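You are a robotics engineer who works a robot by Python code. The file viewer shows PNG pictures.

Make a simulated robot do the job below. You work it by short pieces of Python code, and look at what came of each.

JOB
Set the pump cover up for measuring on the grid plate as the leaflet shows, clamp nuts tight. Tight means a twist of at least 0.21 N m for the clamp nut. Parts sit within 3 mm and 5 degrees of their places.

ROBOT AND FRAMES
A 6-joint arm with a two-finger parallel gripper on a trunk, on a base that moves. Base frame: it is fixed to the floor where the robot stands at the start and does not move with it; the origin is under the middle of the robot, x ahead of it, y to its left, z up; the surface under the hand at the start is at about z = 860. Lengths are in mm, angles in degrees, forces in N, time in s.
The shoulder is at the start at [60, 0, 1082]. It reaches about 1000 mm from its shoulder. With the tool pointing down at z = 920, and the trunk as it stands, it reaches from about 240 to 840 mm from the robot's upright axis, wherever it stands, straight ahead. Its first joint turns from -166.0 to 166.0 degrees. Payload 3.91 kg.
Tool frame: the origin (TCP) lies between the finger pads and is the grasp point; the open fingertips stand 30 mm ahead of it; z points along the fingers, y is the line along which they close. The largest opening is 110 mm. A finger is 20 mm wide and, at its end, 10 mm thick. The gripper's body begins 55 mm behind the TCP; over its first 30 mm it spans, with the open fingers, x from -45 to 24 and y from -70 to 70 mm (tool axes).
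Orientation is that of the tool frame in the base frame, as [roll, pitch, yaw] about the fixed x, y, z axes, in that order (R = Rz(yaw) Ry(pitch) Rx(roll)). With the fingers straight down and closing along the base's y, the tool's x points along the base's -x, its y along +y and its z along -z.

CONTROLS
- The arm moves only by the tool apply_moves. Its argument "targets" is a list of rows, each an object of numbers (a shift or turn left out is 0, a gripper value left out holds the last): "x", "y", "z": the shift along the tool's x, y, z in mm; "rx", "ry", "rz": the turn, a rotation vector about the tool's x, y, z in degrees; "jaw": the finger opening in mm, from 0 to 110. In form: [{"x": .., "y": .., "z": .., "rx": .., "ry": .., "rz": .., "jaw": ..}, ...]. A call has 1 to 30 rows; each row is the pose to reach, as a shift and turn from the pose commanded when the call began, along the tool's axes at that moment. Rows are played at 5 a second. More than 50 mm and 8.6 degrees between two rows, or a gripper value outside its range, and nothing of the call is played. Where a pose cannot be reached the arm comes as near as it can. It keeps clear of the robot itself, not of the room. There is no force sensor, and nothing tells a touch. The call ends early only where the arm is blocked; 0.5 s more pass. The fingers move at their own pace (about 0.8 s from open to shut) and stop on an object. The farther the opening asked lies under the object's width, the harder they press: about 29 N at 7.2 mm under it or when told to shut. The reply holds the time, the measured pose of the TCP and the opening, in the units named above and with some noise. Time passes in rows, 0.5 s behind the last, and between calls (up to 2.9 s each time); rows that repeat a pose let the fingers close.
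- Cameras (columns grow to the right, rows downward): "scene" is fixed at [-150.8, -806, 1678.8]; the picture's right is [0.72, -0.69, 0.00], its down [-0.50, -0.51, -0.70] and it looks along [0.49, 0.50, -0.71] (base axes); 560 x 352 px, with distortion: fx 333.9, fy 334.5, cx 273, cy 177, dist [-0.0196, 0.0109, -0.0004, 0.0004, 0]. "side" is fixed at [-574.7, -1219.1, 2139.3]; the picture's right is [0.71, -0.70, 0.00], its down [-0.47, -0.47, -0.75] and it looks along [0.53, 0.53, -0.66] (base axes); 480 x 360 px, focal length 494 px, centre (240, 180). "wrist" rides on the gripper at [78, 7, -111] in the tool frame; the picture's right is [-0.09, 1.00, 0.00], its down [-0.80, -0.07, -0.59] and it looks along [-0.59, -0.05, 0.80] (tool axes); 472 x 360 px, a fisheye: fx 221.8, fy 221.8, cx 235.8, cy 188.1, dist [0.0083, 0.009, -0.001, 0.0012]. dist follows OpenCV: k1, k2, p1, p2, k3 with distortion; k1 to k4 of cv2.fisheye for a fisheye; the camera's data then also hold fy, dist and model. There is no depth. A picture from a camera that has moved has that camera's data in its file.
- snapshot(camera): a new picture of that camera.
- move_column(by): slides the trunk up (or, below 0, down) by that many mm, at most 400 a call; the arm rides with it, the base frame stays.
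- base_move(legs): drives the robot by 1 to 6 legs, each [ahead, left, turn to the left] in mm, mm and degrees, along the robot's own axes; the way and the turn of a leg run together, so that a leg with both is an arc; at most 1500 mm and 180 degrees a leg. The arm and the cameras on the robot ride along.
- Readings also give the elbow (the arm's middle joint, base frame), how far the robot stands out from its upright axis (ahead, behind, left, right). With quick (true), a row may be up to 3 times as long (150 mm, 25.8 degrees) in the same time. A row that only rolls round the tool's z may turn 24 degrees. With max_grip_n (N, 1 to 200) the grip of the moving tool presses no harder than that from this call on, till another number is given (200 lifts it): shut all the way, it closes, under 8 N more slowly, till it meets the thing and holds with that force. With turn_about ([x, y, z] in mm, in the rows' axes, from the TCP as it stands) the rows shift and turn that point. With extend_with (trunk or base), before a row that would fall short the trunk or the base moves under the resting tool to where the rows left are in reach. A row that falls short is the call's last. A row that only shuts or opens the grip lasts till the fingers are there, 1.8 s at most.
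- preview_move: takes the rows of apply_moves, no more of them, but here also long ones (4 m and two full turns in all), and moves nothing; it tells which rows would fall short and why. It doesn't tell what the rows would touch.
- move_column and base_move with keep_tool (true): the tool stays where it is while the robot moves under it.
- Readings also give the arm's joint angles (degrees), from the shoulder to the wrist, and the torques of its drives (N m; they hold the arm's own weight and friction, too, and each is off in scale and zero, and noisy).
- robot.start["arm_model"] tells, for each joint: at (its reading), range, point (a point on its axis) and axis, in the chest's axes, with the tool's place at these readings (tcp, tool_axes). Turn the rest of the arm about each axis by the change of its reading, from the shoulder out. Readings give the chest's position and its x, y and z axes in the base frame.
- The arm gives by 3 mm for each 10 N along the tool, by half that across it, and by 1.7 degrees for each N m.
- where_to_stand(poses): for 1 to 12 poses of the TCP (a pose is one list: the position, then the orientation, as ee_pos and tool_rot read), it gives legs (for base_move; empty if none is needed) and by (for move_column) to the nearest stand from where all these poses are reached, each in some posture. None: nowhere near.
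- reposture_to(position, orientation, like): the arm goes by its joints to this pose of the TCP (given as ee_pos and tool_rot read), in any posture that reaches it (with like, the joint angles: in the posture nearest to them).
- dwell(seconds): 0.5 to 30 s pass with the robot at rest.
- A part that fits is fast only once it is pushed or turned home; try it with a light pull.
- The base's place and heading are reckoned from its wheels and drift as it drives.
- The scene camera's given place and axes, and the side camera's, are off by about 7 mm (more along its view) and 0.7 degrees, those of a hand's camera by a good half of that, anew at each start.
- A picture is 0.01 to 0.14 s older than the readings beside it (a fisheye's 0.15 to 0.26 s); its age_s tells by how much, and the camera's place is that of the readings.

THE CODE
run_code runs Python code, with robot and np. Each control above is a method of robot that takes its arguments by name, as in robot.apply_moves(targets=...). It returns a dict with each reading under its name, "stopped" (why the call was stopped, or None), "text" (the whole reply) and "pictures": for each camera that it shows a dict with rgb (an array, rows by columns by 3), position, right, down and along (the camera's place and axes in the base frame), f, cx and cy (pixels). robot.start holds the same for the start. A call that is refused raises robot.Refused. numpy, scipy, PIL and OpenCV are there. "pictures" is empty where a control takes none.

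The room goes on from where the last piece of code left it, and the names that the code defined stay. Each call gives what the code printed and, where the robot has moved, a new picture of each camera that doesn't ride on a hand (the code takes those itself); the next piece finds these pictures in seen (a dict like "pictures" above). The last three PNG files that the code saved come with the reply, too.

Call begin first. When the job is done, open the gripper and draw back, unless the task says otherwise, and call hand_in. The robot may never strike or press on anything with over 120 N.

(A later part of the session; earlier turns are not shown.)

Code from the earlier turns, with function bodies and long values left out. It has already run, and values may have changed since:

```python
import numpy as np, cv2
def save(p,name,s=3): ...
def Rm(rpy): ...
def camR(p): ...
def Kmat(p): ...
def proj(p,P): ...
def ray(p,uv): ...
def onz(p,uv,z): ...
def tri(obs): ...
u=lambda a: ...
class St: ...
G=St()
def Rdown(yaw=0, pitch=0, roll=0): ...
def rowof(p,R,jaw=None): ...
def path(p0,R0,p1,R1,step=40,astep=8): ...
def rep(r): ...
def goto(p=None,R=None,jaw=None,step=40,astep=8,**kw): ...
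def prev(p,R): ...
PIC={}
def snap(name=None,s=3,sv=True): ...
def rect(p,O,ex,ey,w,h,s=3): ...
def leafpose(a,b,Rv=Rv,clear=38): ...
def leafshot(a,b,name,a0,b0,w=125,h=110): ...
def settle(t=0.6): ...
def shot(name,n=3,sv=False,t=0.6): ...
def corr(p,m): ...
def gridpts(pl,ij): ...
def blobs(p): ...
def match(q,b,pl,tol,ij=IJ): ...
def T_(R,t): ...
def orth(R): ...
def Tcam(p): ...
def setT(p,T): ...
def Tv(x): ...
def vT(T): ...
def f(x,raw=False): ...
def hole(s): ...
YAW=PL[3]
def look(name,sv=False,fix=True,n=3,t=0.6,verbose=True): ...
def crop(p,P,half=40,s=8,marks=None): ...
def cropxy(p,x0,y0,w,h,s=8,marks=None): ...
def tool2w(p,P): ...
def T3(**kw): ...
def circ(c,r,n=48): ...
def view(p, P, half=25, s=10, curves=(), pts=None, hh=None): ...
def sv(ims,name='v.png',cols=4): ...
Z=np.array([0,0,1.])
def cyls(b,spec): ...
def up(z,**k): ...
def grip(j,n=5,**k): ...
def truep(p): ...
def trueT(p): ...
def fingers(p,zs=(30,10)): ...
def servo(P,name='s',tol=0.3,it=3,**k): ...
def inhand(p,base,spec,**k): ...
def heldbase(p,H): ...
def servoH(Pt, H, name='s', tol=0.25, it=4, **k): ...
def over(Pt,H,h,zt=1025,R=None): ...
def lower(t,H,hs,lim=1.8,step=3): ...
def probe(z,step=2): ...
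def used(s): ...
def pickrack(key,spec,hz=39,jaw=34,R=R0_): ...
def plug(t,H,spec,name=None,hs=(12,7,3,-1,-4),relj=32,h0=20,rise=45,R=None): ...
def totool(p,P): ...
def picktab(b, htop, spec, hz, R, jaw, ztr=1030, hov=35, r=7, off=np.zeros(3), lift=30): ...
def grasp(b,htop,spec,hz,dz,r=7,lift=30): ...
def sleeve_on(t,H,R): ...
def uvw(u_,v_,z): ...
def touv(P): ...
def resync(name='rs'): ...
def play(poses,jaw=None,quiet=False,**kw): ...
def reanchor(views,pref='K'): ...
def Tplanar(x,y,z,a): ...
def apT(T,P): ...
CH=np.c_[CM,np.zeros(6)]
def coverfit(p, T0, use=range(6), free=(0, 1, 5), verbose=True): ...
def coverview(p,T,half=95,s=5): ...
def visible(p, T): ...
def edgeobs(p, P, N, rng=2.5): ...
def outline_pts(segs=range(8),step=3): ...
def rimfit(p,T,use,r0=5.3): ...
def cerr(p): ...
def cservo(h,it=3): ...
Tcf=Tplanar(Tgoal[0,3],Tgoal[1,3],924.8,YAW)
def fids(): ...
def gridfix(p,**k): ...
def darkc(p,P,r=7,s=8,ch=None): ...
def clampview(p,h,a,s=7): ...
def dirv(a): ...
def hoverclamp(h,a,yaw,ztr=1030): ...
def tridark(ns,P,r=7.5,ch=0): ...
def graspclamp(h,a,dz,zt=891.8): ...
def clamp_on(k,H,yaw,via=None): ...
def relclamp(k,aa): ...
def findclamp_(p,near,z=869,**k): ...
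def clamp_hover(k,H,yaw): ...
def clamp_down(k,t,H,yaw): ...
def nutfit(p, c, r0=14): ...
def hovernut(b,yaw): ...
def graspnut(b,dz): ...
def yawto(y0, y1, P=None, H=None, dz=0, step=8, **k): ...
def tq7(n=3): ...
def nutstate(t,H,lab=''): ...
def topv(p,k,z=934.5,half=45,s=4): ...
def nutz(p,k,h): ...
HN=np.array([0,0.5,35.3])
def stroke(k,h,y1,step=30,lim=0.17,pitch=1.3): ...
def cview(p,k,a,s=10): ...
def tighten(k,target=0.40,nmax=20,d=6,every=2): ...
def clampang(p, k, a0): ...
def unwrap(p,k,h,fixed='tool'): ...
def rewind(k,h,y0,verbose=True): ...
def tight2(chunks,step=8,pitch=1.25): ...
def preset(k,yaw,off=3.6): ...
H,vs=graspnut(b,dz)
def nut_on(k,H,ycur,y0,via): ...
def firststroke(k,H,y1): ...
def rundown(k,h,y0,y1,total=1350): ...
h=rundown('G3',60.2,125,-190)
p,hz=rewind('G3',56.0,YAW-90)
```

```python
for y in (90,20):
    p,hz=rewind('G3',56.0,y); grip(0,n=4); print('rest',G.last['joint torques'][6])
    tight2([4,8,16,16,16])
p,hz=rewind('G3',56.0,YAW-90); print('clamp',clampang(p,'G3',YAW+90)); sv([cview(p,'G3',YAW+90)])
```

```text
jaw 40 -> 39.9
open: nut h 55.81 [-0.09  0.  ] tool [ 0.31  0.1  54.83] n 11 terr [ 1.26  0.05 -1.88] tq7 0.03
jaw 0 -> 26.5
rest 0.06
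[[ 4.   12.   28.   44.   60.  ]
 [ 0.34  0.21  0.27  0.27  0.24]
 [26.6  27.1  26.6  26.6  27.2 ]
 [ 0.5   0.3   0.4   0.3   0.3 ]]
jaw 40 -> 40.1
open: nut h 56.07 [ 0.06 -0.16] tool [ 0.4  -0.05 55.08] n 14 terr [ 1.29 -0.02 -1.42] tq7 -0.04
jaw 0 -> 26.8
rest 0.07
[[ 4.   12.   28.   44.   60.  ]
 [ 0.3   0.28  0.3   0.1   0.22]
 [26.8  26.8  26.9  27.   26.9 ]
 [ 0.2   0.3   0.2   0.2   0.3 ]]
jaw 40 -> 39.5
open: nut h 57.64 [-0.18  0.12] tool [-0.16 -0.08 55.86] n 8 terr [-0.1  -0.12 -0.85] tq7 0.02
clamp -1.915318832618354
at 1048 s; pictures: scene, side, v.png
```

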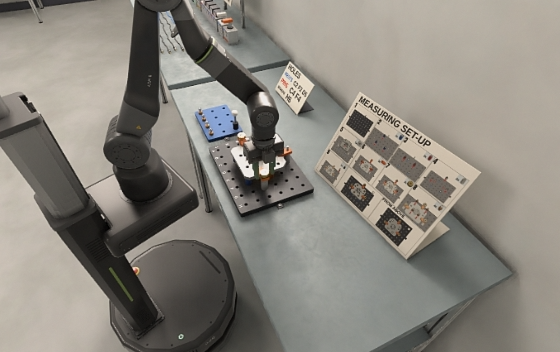

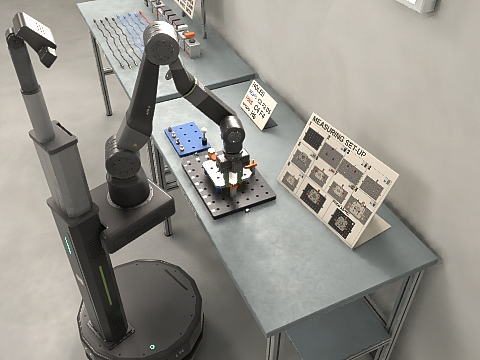

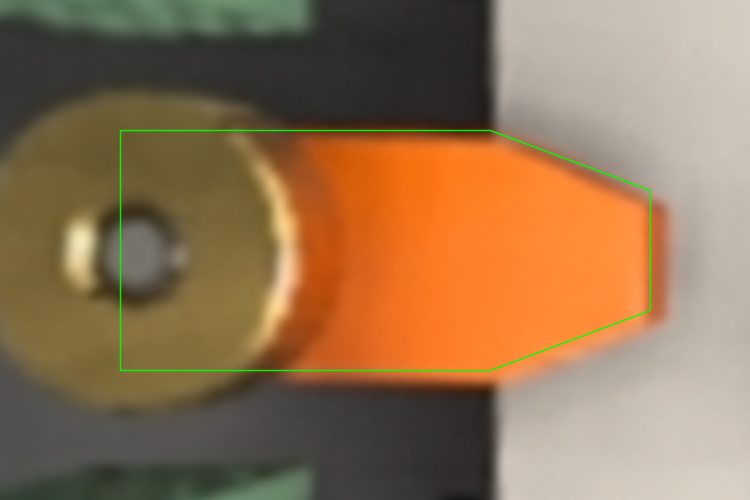

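```python
G.p=G.p+np.array([0.5,0,-1.2])
up(G.p[2]+30,step=8,quiet=True); up(1040,quiet=True); goto([480,-100,1040],Rdown(-30),quiet=True); goto([600,130,1030],Rdown(15),quiet=True)
b,dz,v=hovernut(np.array([639.0,184.9,860]),15)
H,vs=graspnut(b,dz); H[1]=0.45; sv([v]+vs)
```

```text
no fix 0
nut [638.9  184.67 876.8 ] [639.05 184.64 876.8 ] 13.796295493305761 48
jaw 34 -> 33.8
jaw 0 -> 26.6
no fix 0
hole in tool [ 1.35 -1.07 35.  ] rim [ 0.79  0.52 35.  ] 13.931934154937565 31
no fix 0
lifted rim [ 0.76  0.51 35.  ] 13.94562623022179 29
at 1067 s; pictures: scene, side, v.png
```

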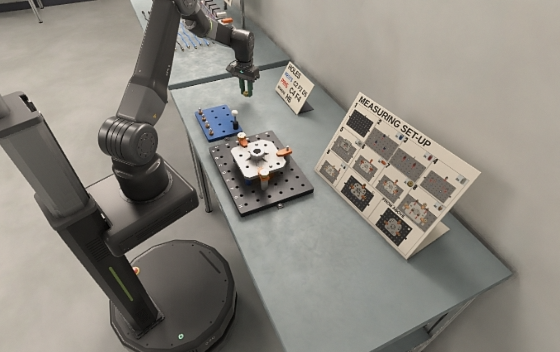

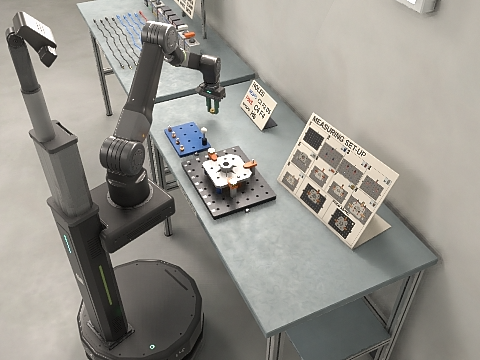

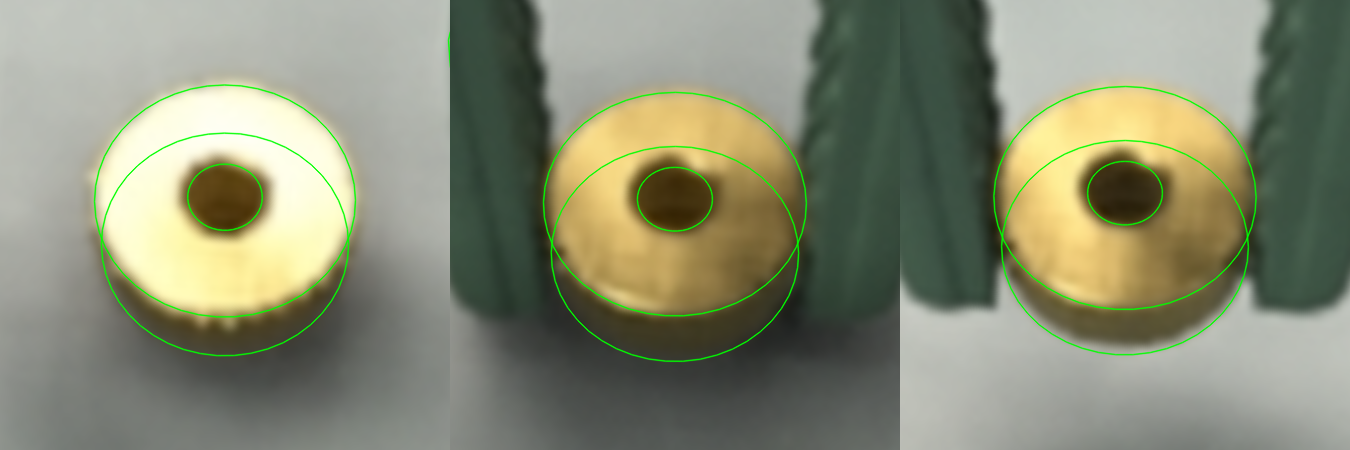

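```python
t,p,v2=nut_on('E6',H,15,138,[470,-170,1040]); sv(v2); save(p,'w.png',2)
```

```text
grid n 15 rms 0.09 tcp err [ 0.42  1.08 -0.1 ] ang [-0.09  0.02  0.  ]
grid n 15 rms 0.10 tcp err [ 0.48  1.41 -0.08] ang [-0.09  0.03  0.02]
grid n 16 rms 0.12 tcp err [ 0.49  1.73 -0.13] ang [-0.08  0.01  0.01]
grid n 15 rms 0.10 tcp err [ 0.21  1.34 -0.1 ] ang [-0.06  0.06  0.02]
left [0.31 0.38 0.1 ]
[19.6, 35.9, 0.0, 91.6, -0.1, 52.4, -157.3]
rim [ 0.72  0.57 35.  ]
h 74.0 base [-0.07 -1.   73.85] n 15 ang [-0.09 -0.04 -0.  ] tq [-19.34  -6.56  -0.81   0.     0.03] open 26.6
h 71.0 base [ 0.31 -1.   71.25] n 16 ang [-0.04  0.01 -0.02] tq [-19.53  -6.48  -0.81  -0.04   0.02] open 26.6
h 68.0 base [-0.43 -0.95 67.85] n 15 ang [-0.05  0.03  0.01] tq [-19.57  -6.58  -0.81  -0.02   0.01] open 26.6
h 65.0 base [ 0.24 -0.64 65.26] n 15 ang [-0.06  0.06  0.01] tq [-19.9   -6.6   -0.85  -0.13   0.02] open 26.6
h 63.0 base [ 0.09 -0.49 62.24] n 15 ang [-0.04  0.06  0.01] tq [-19.9   -7.12  -0.86  -0.34   0.  ] open 26.6
h 61.0 base [-0.3  -0.35 60.88] n 15 ang [-0.03  0.05 -0.01] tq [-19.7   -7.42  -0.78  -0.53  -0.01] open 26.6
h 59.0 base [-0.32 -0.36 60.83] n 15 ang [-0.    0.05 -0.02] tq [-18.22  -7.04  -0.78  -0.88   0.01] open 26.6
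resisting
at 1087 s; pictures: scene, side, v.png, w.png
```

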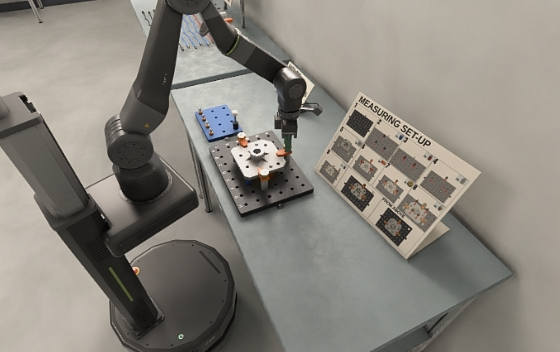

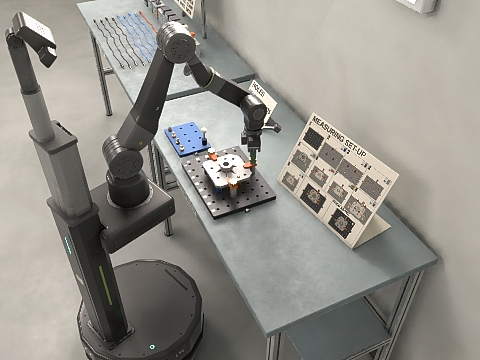

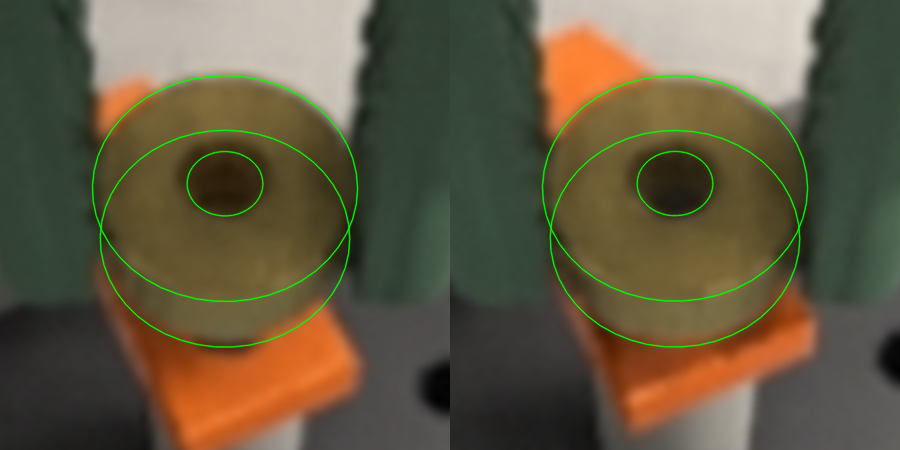

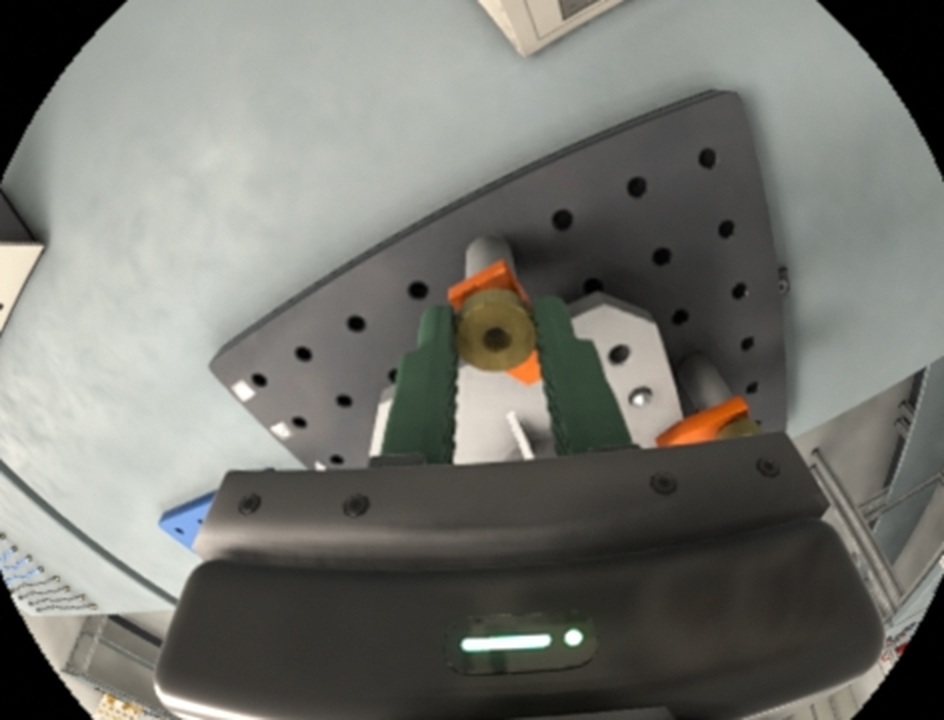

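```python
goto(G.p+np.array([0,0.8,0]),quiet=True)
h=firststroke('E6',H,-177)
p,hz=rewind('E6',60.2,138)
if hz<60.9:
    h=rundown('E6',60.2,138,-177)
    p,hz=rewind('E6',h,YAW); print('clamp',clampang(p,'E6',YAW+180))
sv([cview(p,'E6',YAW+180)])
```

```text
yaw 138 nut [-0.28 -0.37 60.87] cmd [-0.49 -0.88 59.1 ] n 15 aerr [-0.05  0.03  0.01] q7 -157.3 tq [-17.78  -6.26  -0.62  -0.49   0.03] open 26.6
 yaw 75 nut [-0.26 -0.41 60.68] cmd [-0.49 -0.88 58.38] n 9 aerr [-0.11  0.12  0.35] q7 -94.3 tq [-16.66  -5.54  -0.45  -0.42   0.06] open 26.7
 yaw 12 nut [-0.25 -0.37 60.47] cmd [-0.49 -0.88 58.16] n 15 aerr [-0.04 -0.05  0.03] q7 -31.3 tq [-16.79  -5.47  -0.47  -0.37   0.06] open 26.7
 yaw -51 nut [-0.05 -0.15 60.29] cmd [-0.49 -0.88 57.94] n 12 aerr [-0.01  0.09  0.19] q7 31.4 tq [-16.64  -5.37  -0.81  -0.26   0.06] open 26.7
 yaw -114 nut [-0.14 -0.2  60.35] cmd [-0.49 -0.88 57.72] n 11 aerr [-0.04 -0.05  0.  ] q7 94.7 tq [-16.74  -5.74  -0.36  -0.42   0.05] open 26.7
 yaw -177 nut [ 0.04 -0.5  59.71] cmd [-0.49 -0.88 57.51] n 15 aerr [ 0.04 -0.09  0.14] q7 157.4 tq [-17.58  -6.07  -0.58  -0.34   0.03] open 26.7
jaw 40 -> 40.6
open: nut h 59.89 [-0.23 -0.25] tool [-0.15 -0.28 59.19] n 14 terr [ 0.89  0.47 -0.46] tq7 0.02
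jaw 40 -> 40.6
open: nut h 59.54 [-0.34 -0.38] tool [-0.29  0.46 59.49] n 15 terr [ 0.69  0.99 -0.59] tq7 0.02
jaw 0 -> 26.7
stroke to -177 turned 630 h~59.11 tq [-0.02, 0.05, 0.02, 0.02, 0.05, 0.06, 0.05] open 26.7
jaw 40 -> 40.7
open: nut h 58.79 [-0.41 -0.47] tool [ 0.01 -0.34 59.26] n 15 terr [ 0.69  1.09 -0.24] tq7 0.03
jaw 0 -> 26.9
stroke to -177 turned 945 h~58.01 tq [0.03, 0.02, 0.01, 0.02, 0.05, 0.05, 0.04] open 26.9
jaw 40 -> 39.4
open: nut h 57.24 [-0.35 -0.38] tool [ 0.17 -0.5  57.64] n 14 terr [ 0.92  0.8  -0.77] tq7 0.05
jaw 0 -> 26.7
stroke to -177 turned 1260 h~56.92 tq [0.07, 0.03, 0.07, 0.02, 0.05, 0.07, 0.07] open 26.7
jaw 40 -> 40.5
open: nut h 56.25 [-0.24 -0.34] tool [ 0.02  0.07 56.42] n 15 terr [ 1.07  0.86 -0.96] tq7 0.02
jaw 0 -> 26.8
stroke to 48 turned 1350 h~56.61 tq [0.04, 0.04] open 26.8
jaw 40 -> 40.9
open: nut h 55.97 [-0.02 -0.09] tool [-0.39 -0.56 56.23] n 11 terr [ 0.1  -0.2  -0.96] tq7 0.01
clamp 4.286152231209542
at 1173 s; pictures: scene, side, v.png
```

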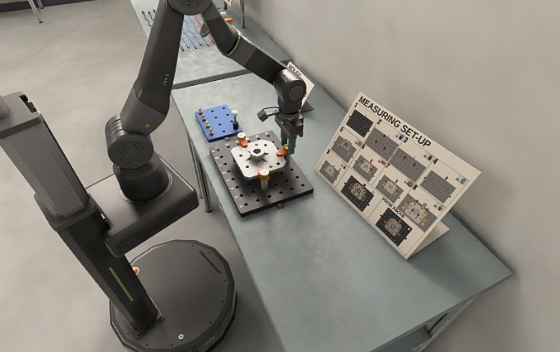

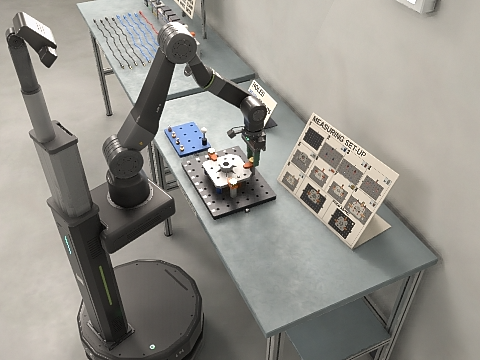

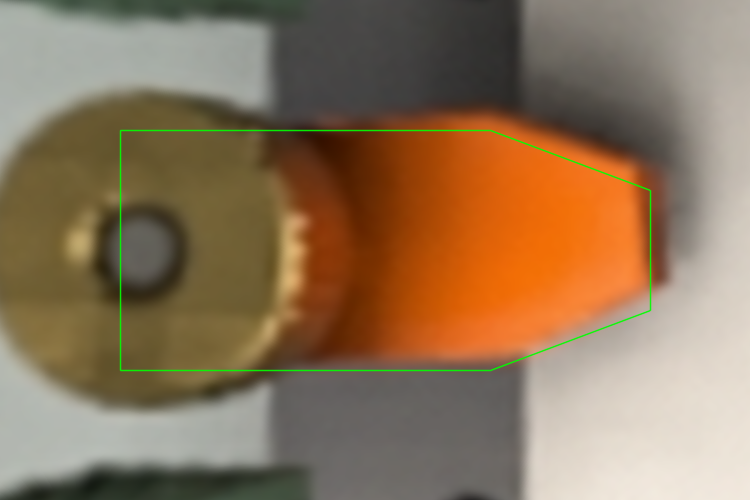

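```python
p,hz=rewind('E6',56.6,125); grip(0,n=4); print(G.last['joint torques'][6])
tight2([72,48,32,32,32,24,24])
for y in (90,20):
    p,hz=rewind('E6',56.0,y); grip(0,n=4); print('rest',G.last['joint torques'][6])
    tight2([4,8,16,16])
p,hz=rewind('E6',56.0,YAW); print('clamp',clampang(p,'E6',YAW+180)); sv([cview(p,'E6',YAW+180)])
```

```text
jaw 40 -> 40.9
open: nut h 55.99 [-0.41 -0.25] tool [ 0.17  0.09 56.2 ] n 12 terr [ 0.77  0.46 -0.99] tq7 0.07
jaw 0 -> 27.3
0.0
[[ 72.   120.   152.   184.   216.   240.   264.  ]
 [  0.15   0.17   0.21   0.28   0.3    0.24   0.33]
 [ 26.7   26.7   26.8   26.8   26.9   26.8   27.  ]
 [  0.     0.2    0.     0.2    0.6    0.2    0.4 ]]
jaw 40 -> 39.8
open: nut h 55.82 [-0.01 -0.  ] tool [-0.3  -0.64 55.1 ] n 9 terr [ 0.48  0.38 -1.06] tq7 0.03
jaw 0 -> 26.4
rest -0.01
[[ 4.   12.   28.   44.  ]
 [ 0.3   0.31  0.23  0.24]
 [26.8  26.9  26.7  26.8 ]
 [ 0.4   0.3   0.2   0.2 ]]
jaw 40 -> 39.9
open: nut h 55.83 [ 0.02 -0.07] tool [ 0.    0.2  55.52] n 12 terr [ 0.2   0.75 -0.6 ] tq7 0.01
jaw 0 -> 26.8
rest 0.05
[[ 4.   12.   28.   44.  ]
 [ 0.17  0.26  0.24  0.23]
 [26.9  26.5  26.9  26.9 ]
 [ 0.1   0.2   0.3   0.3 ]]
jaw 40 -> 39.9
open: nut h 54.97 [-0.06 -0.21] tool [-0.53  0.29 55.19] n 11 terr [ 0.09  1.16 -1.18] tq7 0.05
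clamp -1.138679196513209
at 1207 s; pictures: scene, side, v.png
```

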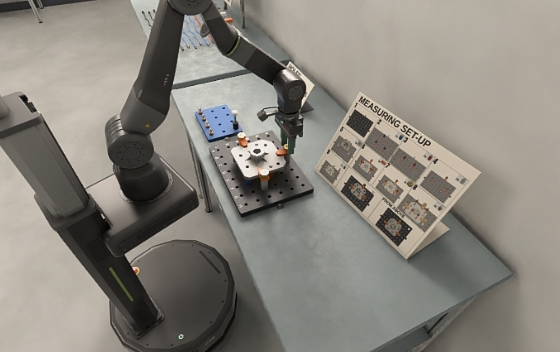

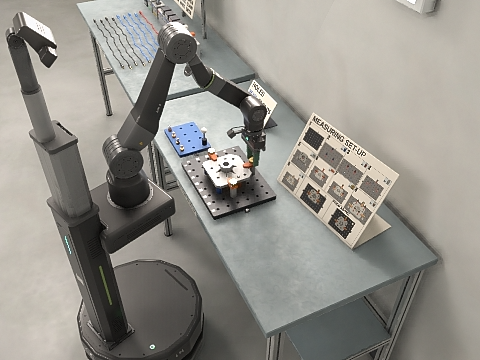

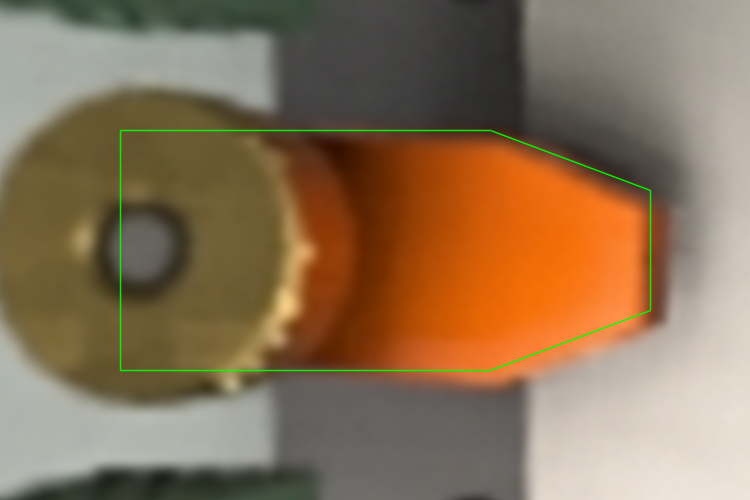

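```python
G.p=G.p+np.array([0.3,0.6,-0.9])
def tonut(k,yaw):
    up(G.p[2]+30,step=8,quiet=True); t=hole(k); up(1030,quiet=True)
    c=t+Z*55.5-Rdown(yaw)@HN; goto([c[0],c[1],1030],Rdown(yaw),jaw=44,quiet=True); goto(c+Z*30,step=20,quiet=True); goto(c,step=8,quiet=True); G.yaw=yaw
tonut('B3',YAW+90)
p,hz=rewind('B3',56.0,YAW+90); print('clamp',clampang(p,'B3',YAW-90)); grip(0,n=4); print('rest',G.last['joint torques'][6])
tight2([4,8,16,12])
p,hz=rewind('B3',56.0,YAW+90); print('clamp',clampang(p,'B3',YAW-90)); sv([cview(p,'B3',YAW-90)])
up(G.p[2]+30,step=8,quiet=True); up(1040,quiet=True); goto([440,-170,1050],Rdown(YAW),jaw=90,quiet=True); p=look('k0',sv=True)
Tc2=coverfit(p,Tcf,[2,3,4,5],free=(0,1,2,5)); print(rimfit(p,Tcf,[2,3,4,5]))
```

```text
jaw 40 -> 39.7
open: nut h 55.15 [ 0.16 -0.05] tool [ 0.09 -0.38 55.45] n 8 terr [ 0.   -0.41 -0.05] tq7 0.02
clamp -0.8065685080466238
jaw 0 -> 27.1
rest 0.03
[[ 4.   12.   28.   40.  ]
 [ 0.33  0.25  0.27  0.18]
 [27.1  27.2  26.7  26.8 ]
 [ 0.72  0.02  0.22  0.12]]
jaw 40 -> 39.6
open: nut h 55.35 [-0.  0.] tool [-0.26  0.09 55.06] n 8 terr [-0.26 -0.02 -0.31] tq7 0.06
clamp -1.8262007998748402
grid n 19 rms 0.09 tcp err [-0.51  0.57 -0.62] ang [0.01 0.04 0.04]
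cover fit [-0.08  0.53  0.13  0.38] res [ 0.04 -0.05 -0.   -0.03  0.06  0.1  -0.1  -0.03]
[[-0.52  0.54  5.27]
 [ 0.3   0.45  4.92]
 [-0.39  0.07  4.94]
 [ 0.11  0.04  4.82]]
at 1228 s; pictures: scene, side, v.png, k0.png
```

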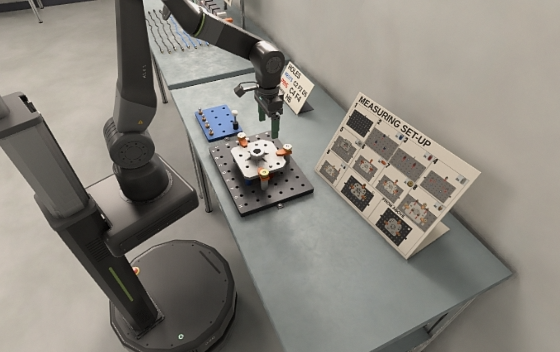

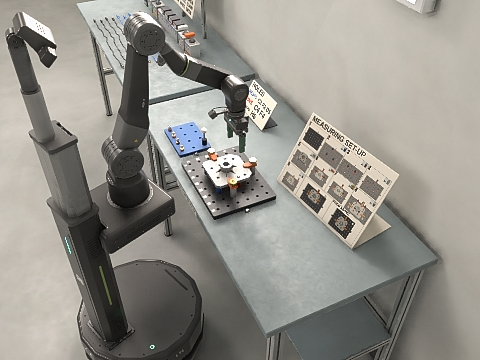

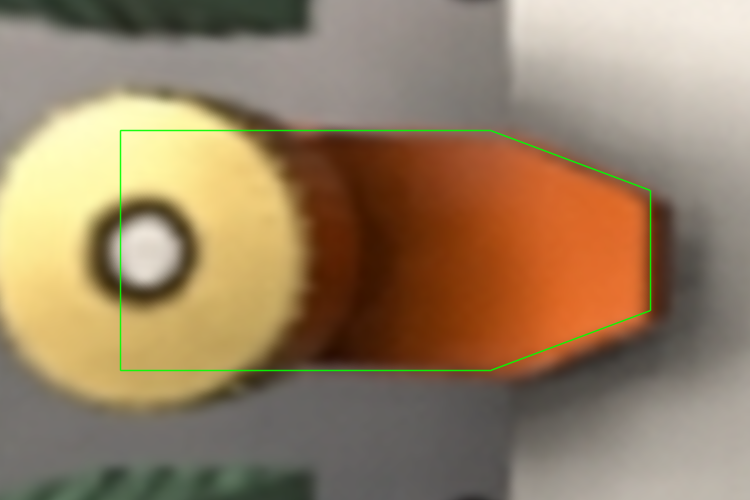

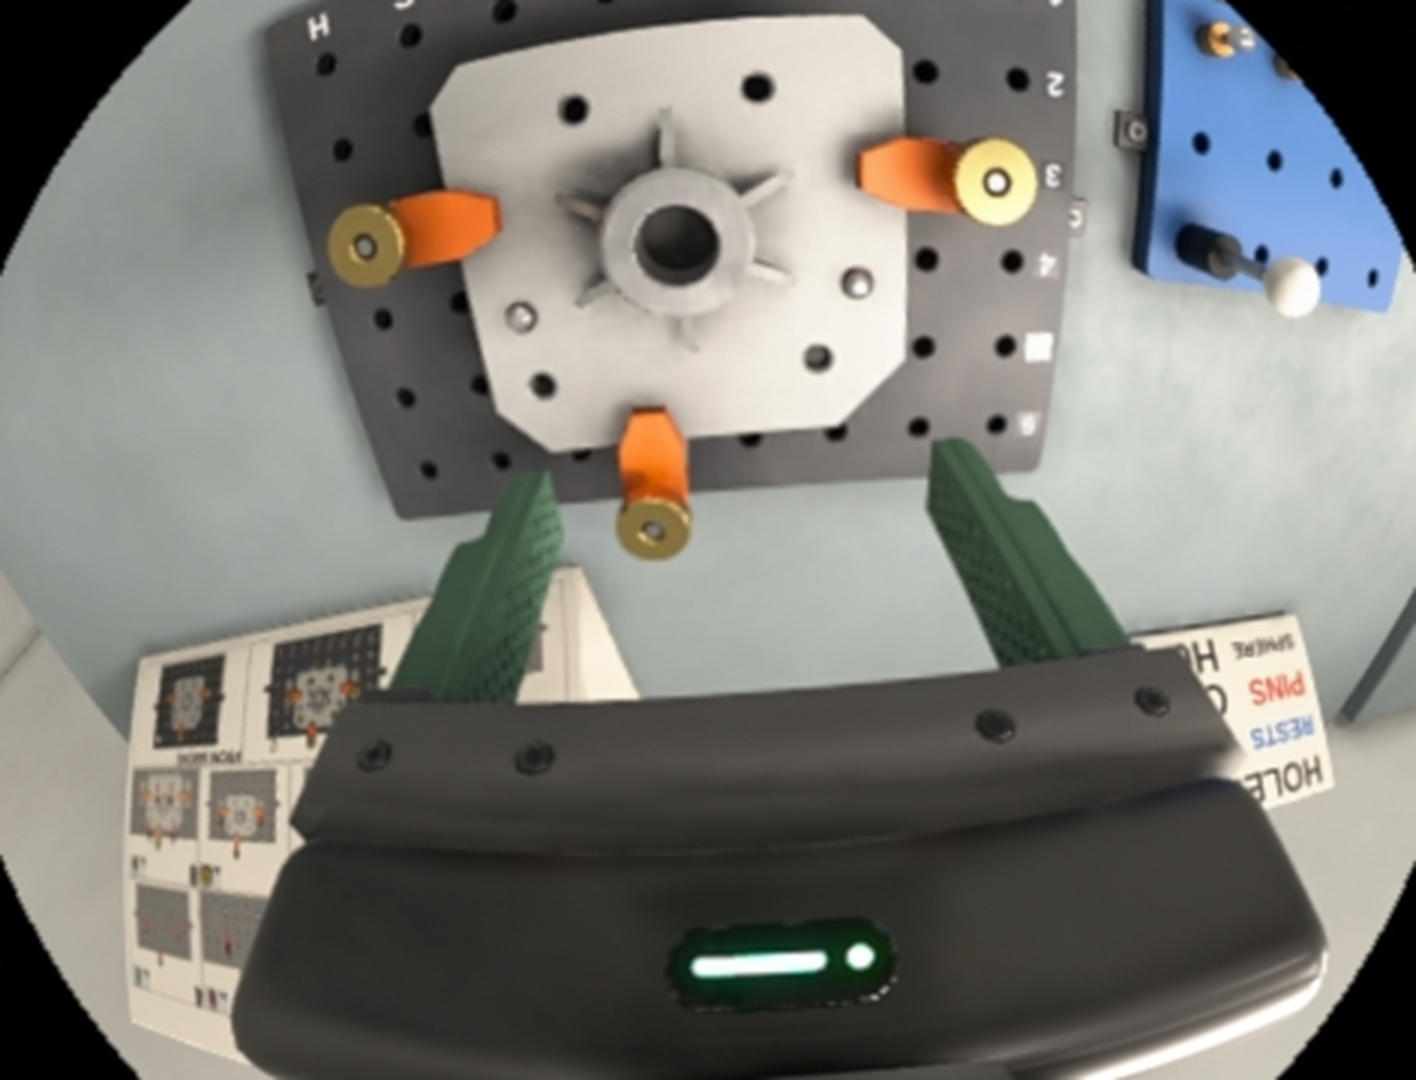

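```python
Tc3=Tc2@Tv(np.array([0,-0.25,0,0,0,0])); Tc3[2,3]=924.9
TBH=[apT(Tc3,CH[i])[0] for i in (2,3,4,5)]; print(TBH)
G.p=G.p+np.array([-0.3,0.2,-0.4])
TB=[(0,8),(12,8),(24,6)]
H,vs=pickrack('tb0',TB,hz=33.5,jaw=30); G.rfree.append('tb0'); sv(vs)
```

```text
[array([ 452.51, -139.84,  924.9 ]), array([ 419.93, -237.55,  924.9 ]), array([ 354.79, -123.07,  924.9 ]), array([ 335.82, -179.99,  924.9 ])]
grid n 15 rms 0.11 tcp err [-0.01  0.04 -0.5 ] ang [0.09 0.02 0.03]
left [ 0.01 -0.04  0.5 ]
jaw 0 -> 14.8
grid n 8 rms 0.12 tcp err [-0.19  0.47 -0.63] ang [-0.07  0.05 -0.01]
base in tool [-0.35  0.16 32.37]
grid n 14 rms 0.09 tcp err [ 0.15  0.42 -0.88] ang [0.04 0.11 0.05]
at 1240 s; pictures: scene, side, v.png
```

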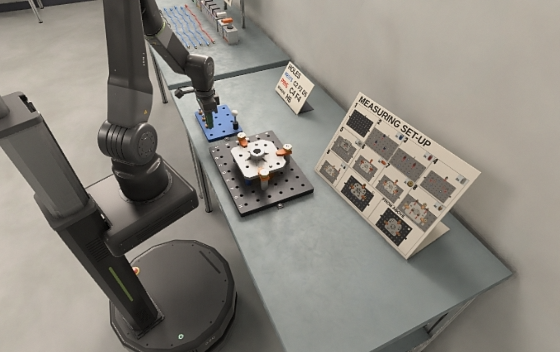

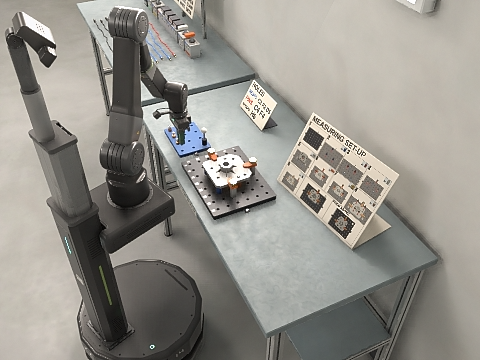

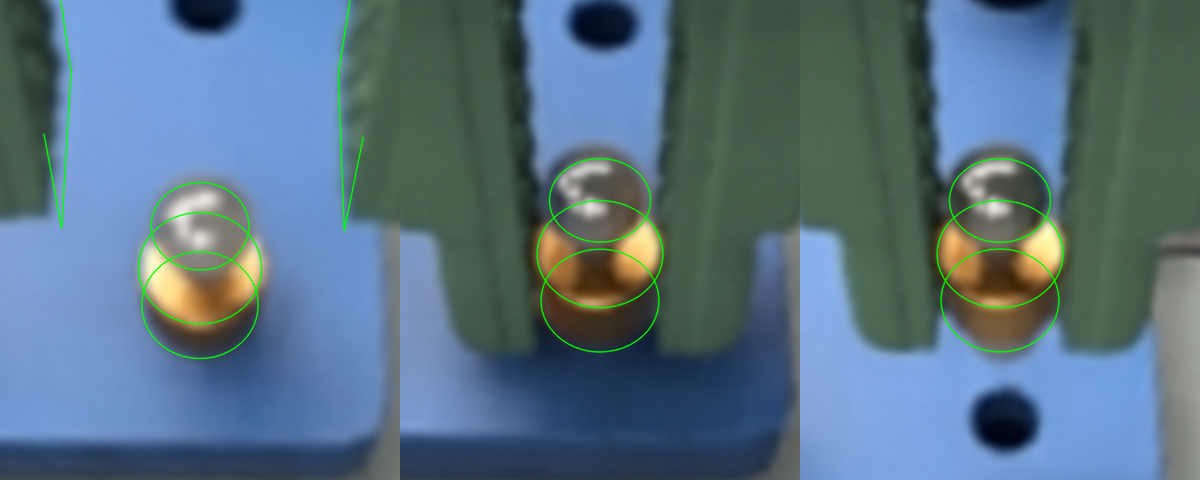

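```python
H=np.array([-0.4,0.5,32.3])
ok,vs=plug(TBH[0],H,TB,None,hs=(13,9,6,3,-1,-3.5),relj=27,h0=20,rise=45); sv(vs); save(PIC['a'],'w.png',2)
```

```text
grid n 17 rms 0.14 tcp err [ 0.9  -0.04  0.47] ang [0.   0.15 0.07]
grid n 17 rms 0.14 tcp err [ 0.51  0.2  -0.22] ang [0.01 0.17 0.08]
grid n 17 rms 0.14 tcp err [ 0.11  0.45 -0.27] ang [0.01 0.18 0.08]
left [ 0.41 -0.24  0.27]
h 13.0 base [-0.21  0.33 13.42] n 17 ang [0.04 0.16 0.08] tq [-16.88  -5.59  -0.7    0.01   0.01] open 14.8
h 9.0 base [-0.45  0.49  9.52] n 17 ang [-0.01  0.1   0.08] tq [-17.35  -5.27  -0.62   0.06   0.03] open 14.8
h 6.0 base [-0.36  0.05  6.21] n 16 ang [0.02 0.07 0.06] tq [-17.16  -4.88  -0.72   0.23   0.05] open 14.8
h 3.0 base [-0.21  0.24  3.39] n 16 ang [-0.02  0.18  0.06] tq [-17.14  -5.41  -0.62   0.07   0.01] open 14.8
h -1.0 base [-0.36  0.09 -0.05] n 15 ang [0.   0.1  0.08] tq [-16.3   -4.78  -0.46   0.01   0.02] open 14.8
h -3.5 base [-0.3  -0.15 -0.21] n 15 ang [0.15 0.06 0.07] tq [-14.54  -4.28  -0.68  -0.15   0.03] open 14.8
resisting
jaw 27 -> 26.4
grid n 19 rms 0.11 tcp err [-0.1   0.24 -0.02] ang [0.   0.16 0.07]
at 1258 s; pictures: scene, side, v.png, w.png
```

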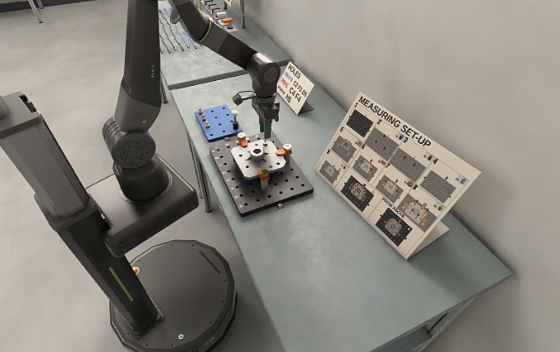

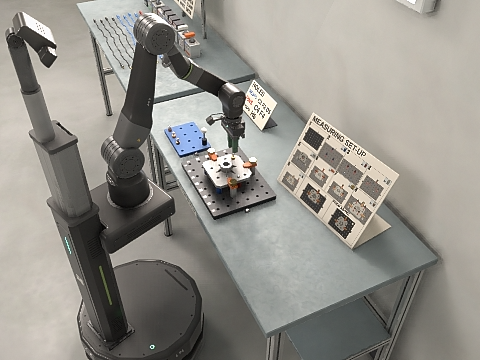

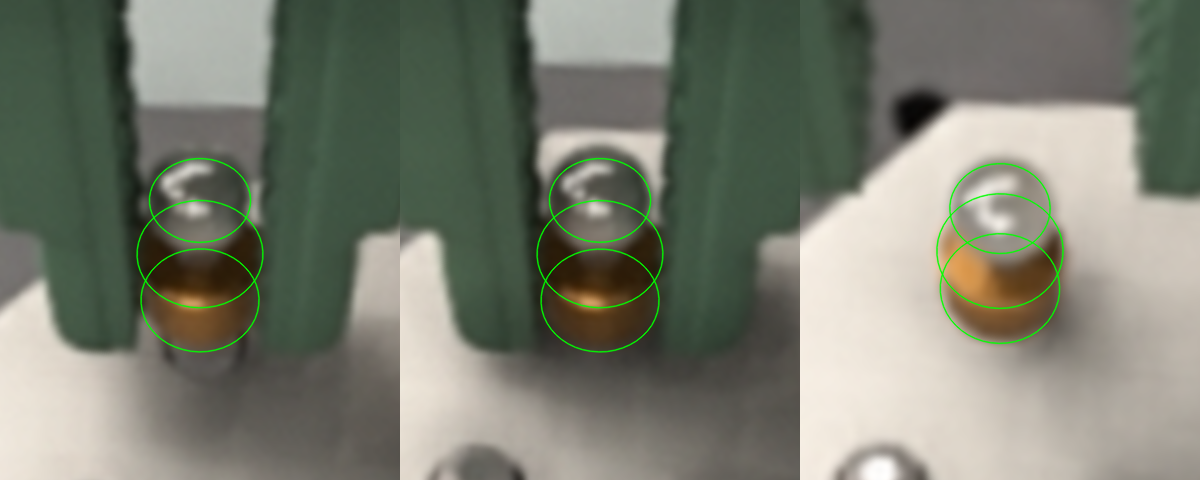

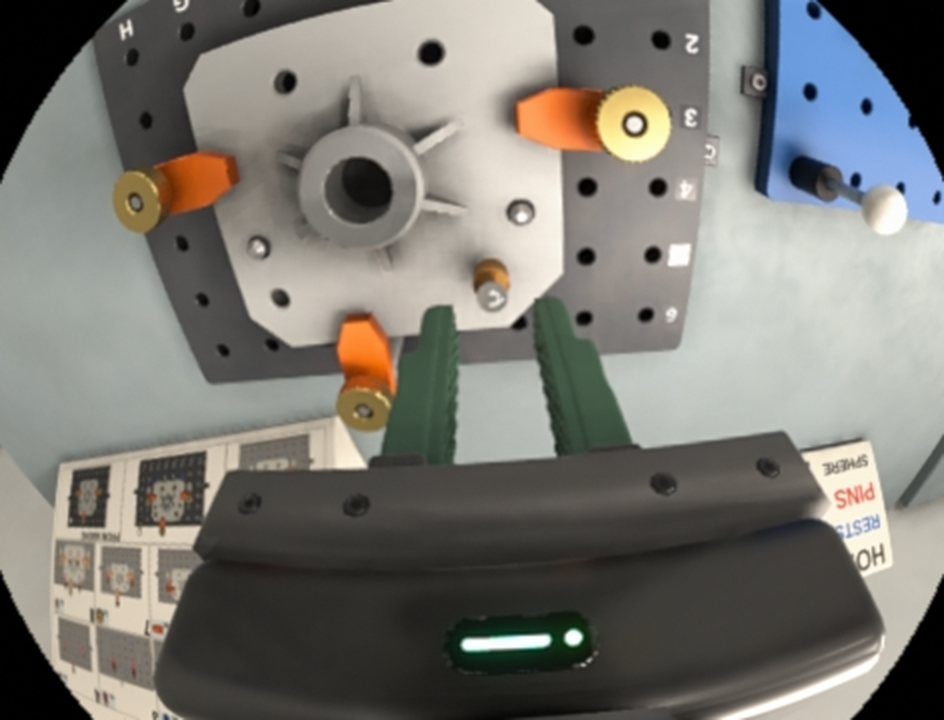

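```python
H,vs=pickrack('tb1',TB,hz=34,jaw=30); G.rfree.append('tb1'); H[1]=.5
ok,v2=plug(TBH[1],H,TB,None,hs=(13,9,6,3,-1,-3.5),relj=27,h0=20,rise=45); vs+=v2
if ok:
    H,v3=pickrack('tb2',TB,hz=34,jaw=30); G.rfree.append('tb2'); H[1]=.5; vs+=v3
sv(vs,cols=3)
```

```text
grid n 16 rms 0.23 tcp err [-0.74  0.11  0.39] ang [ 0.04 -0.19  0.03]
grid n 13 rms 0.10 tcp err [-0.54 -0.53 -0.03] ang [ 0.02 -0.05 -0.03]
left [-0.19  0.64  0.03]
jaw 0 -> 14.6
grid n 10 rms 0.28 tcp err [ 0.24 -0.11 -0.68] ang [-0.04 -0.03 -0.02]
base in tool [ 1.02  0.4  32.82]
grid n 13 rms 0.13 tcp err [ 0.76 -0.16 -0.39] ang [-0.03 -0.03 -0.04]
grid n 10 rms 0.11 tcp err [-0.55  0.4  -0.29] ang [-0.08 -0.    0.06]
grid n 11 rms 0.19 tcp err [-0.23  0.12 -0.03] ang [-0.11 -0.01  0.05]
left [-0.32  0.29  0.03]
h 13.0 base [ 0.48 -0.22 12.91] n 11 ang [-0.1   0.02  0.05] tq [-17.64  -5.92  -0.72   0.02   0.05] open 14.6
h 9.0 base [ 0.43 -0.12  9.77] n 10 ang [-0.04  0.05  0.07] tq [-16.91  -5.68  -0.67  -0.13   0.01] open 14.6
h 6.0 base [ 0.1  -0.11  6.78] n 9 ang [0.02 0.15 0.08] tq [-18.03  -6.47  -0.75  -0.26   0.01] open 14.6
h 3.0 base [ 0.14 -0.05  3.99] n 9 ang [-0.    0.14  0.08] tq [-18.12  -5.83  -0.7   -0.06   0.01] open 14.6
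h -1.0 base [ 0.21 -0.12  0.22] n 9 ang [0.09 0.25 0.06] tq [-17.29  -6.    -0.82  -0.54   0.05] open 14.6
h -3.5 base [ 0.23 -0.22  0.12] n 9 ang [0.09 0.21 0.08] tq [-15.35  -5.38  -0.67  -0.7    0.02] open 14.6
resisting
jaw 27 -> 26.6
grid n 10 rms 0.07 tcp err [0.23 0.48 0.24] ang [-0.22 -0.15  0.08]
grid n 10 rms 0.09 tcp err [-0.56  0.18 -0.03] ang [-0.07  0.01 -0.09]
grid n 13 rms 0.21 tcp err [-0.7  -0.41 -0.47] ang [-0.02 -0.09 -0.01]
left [0.14 0.59 0.47]
jaw 0 -> 14.5
grid n 6 rms 0.11 tcp err [ 0.3   0.08 -1.32] ang [-0.22  0.09 -0.02]
base in tool [ 0.84  0.45 32.18]
grid n 15 rms 0.20 tcp err [-0.11  0.05 -0.31] ang [-0.16 -0.04 -0.03]
at 1302 s; pictures: scene, side, v.png
```

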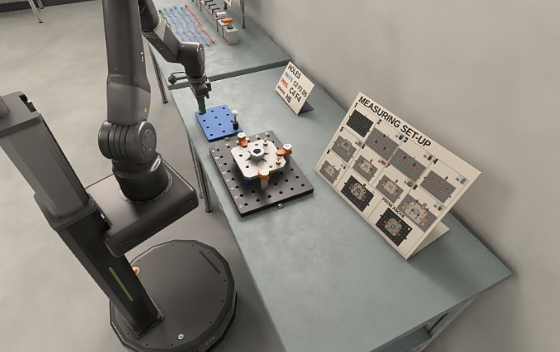

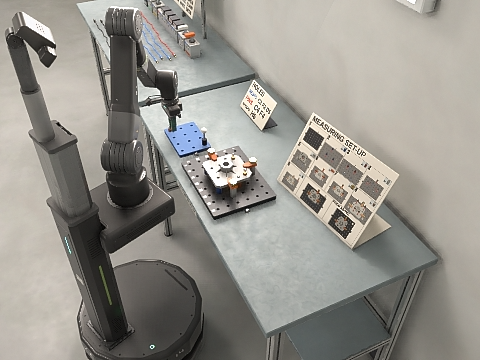

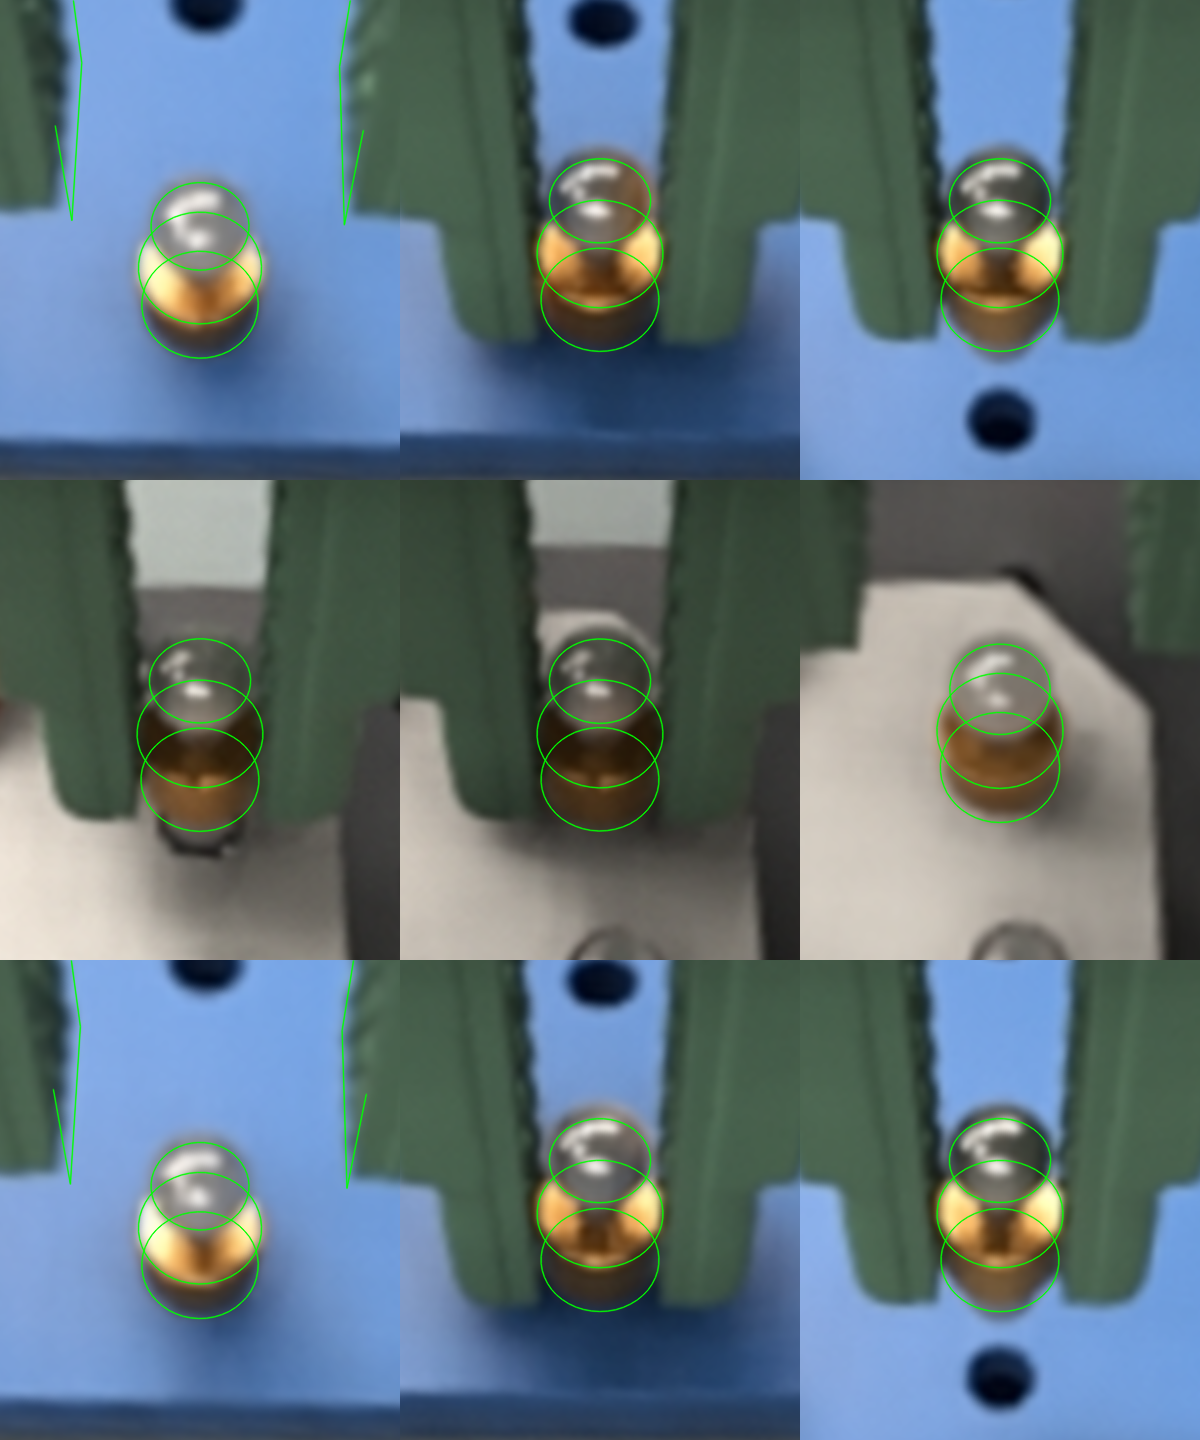

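```python
H[0]-=0.2
ok,vs=plug(TBH[2],H,TB,None,hs=(13,9,6,3,-1,-3.5),relj=26,h0=20,rise=45)
if ok:
    H,v3=pickrack('tb3',TB,hz=34,jaw=30); G.rfree.append('tb3'); H[1]=.5; vs+=v3
sv(vs,cols=3)
```

```text
grid n 24 rms 0.09 tcp err [ 0.5   0.28 -0.07] ang [-0.17 -0.11  0.06]
grid n 23 rms 0.09 tcp err [ 0.89 -0.55 -0.47] ang [-0.17 -0.12  0.05]
grid n 24 rms 0.09 tcp err [ 0.31 -0.24  0.04] ang [-0.18 -0.14  0.06]
left [ 0.57 -0.31 -0.04]
h 13.0 base [-0.53 -0.51 12.49] n 21 ang [-0.17 -0.12  0.06] tq [-12.68  -4.53  -0.58   0.04   0.02] open 14.5
h 9.0 base [-0.01 -0.37  8.42] n 21 ang [-0.18 -0.15  0.06] tq [-12.94  -4.32  -0.56   0.01   0.02] open 14.5
h 6.0 base [-0.24 -0.2   5.26] n 19 ang [-0.2  -0.08  0.05] tq [-12.47  -3.94  -0.41   0.06   0.03] open 14.5
h 3.0 base [-0.29 -0.16  2.79] n 19 ang [-0.23 -0.15  0.07] tq [-12.6   -3.82  -0.34   0.18   0.03] open 14.5
h -1.0 base [-0.26 -0.12 -0.21] n 21 ang [-0.22 -0.18  0.08] tq [-11.52  -3.19  -0.19   0.14   0.03] open 14.5
h -3.5 base [-0.26 -0.1  -0.24] n 20 ang [-0.24 -0.22  0.09] tq [-9.86 -2.03  0.04  0.12  0.  ] open 14.5
resisting
jaw 26 -> 25.7
grid n 28 rms 0.09 tcp err [-0.11  0.03 -0.39] ang [-0.22 -0.13  0.06]
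grid n 12 rms 0.09 tcp err [ 0.17  0.22 -0.74] ang [ 0.04  0.09 -0.04]
left [-0.17 -0.22  0.74]
jaw 0 -> 14.5
grid n 9 rms 0.10 tcp err [ 0.6   0.03 -0.51] ang [-0.02  0.16 -0.1 ]
base in tool [ 0.48  0.32 32.99]
grid n 10 rms 0.09 tcp err [0.19 0.61 0.42] ang [ 0.03  0.1  -0.03]
at 1333 s; pictures: scene, side, v.png
```

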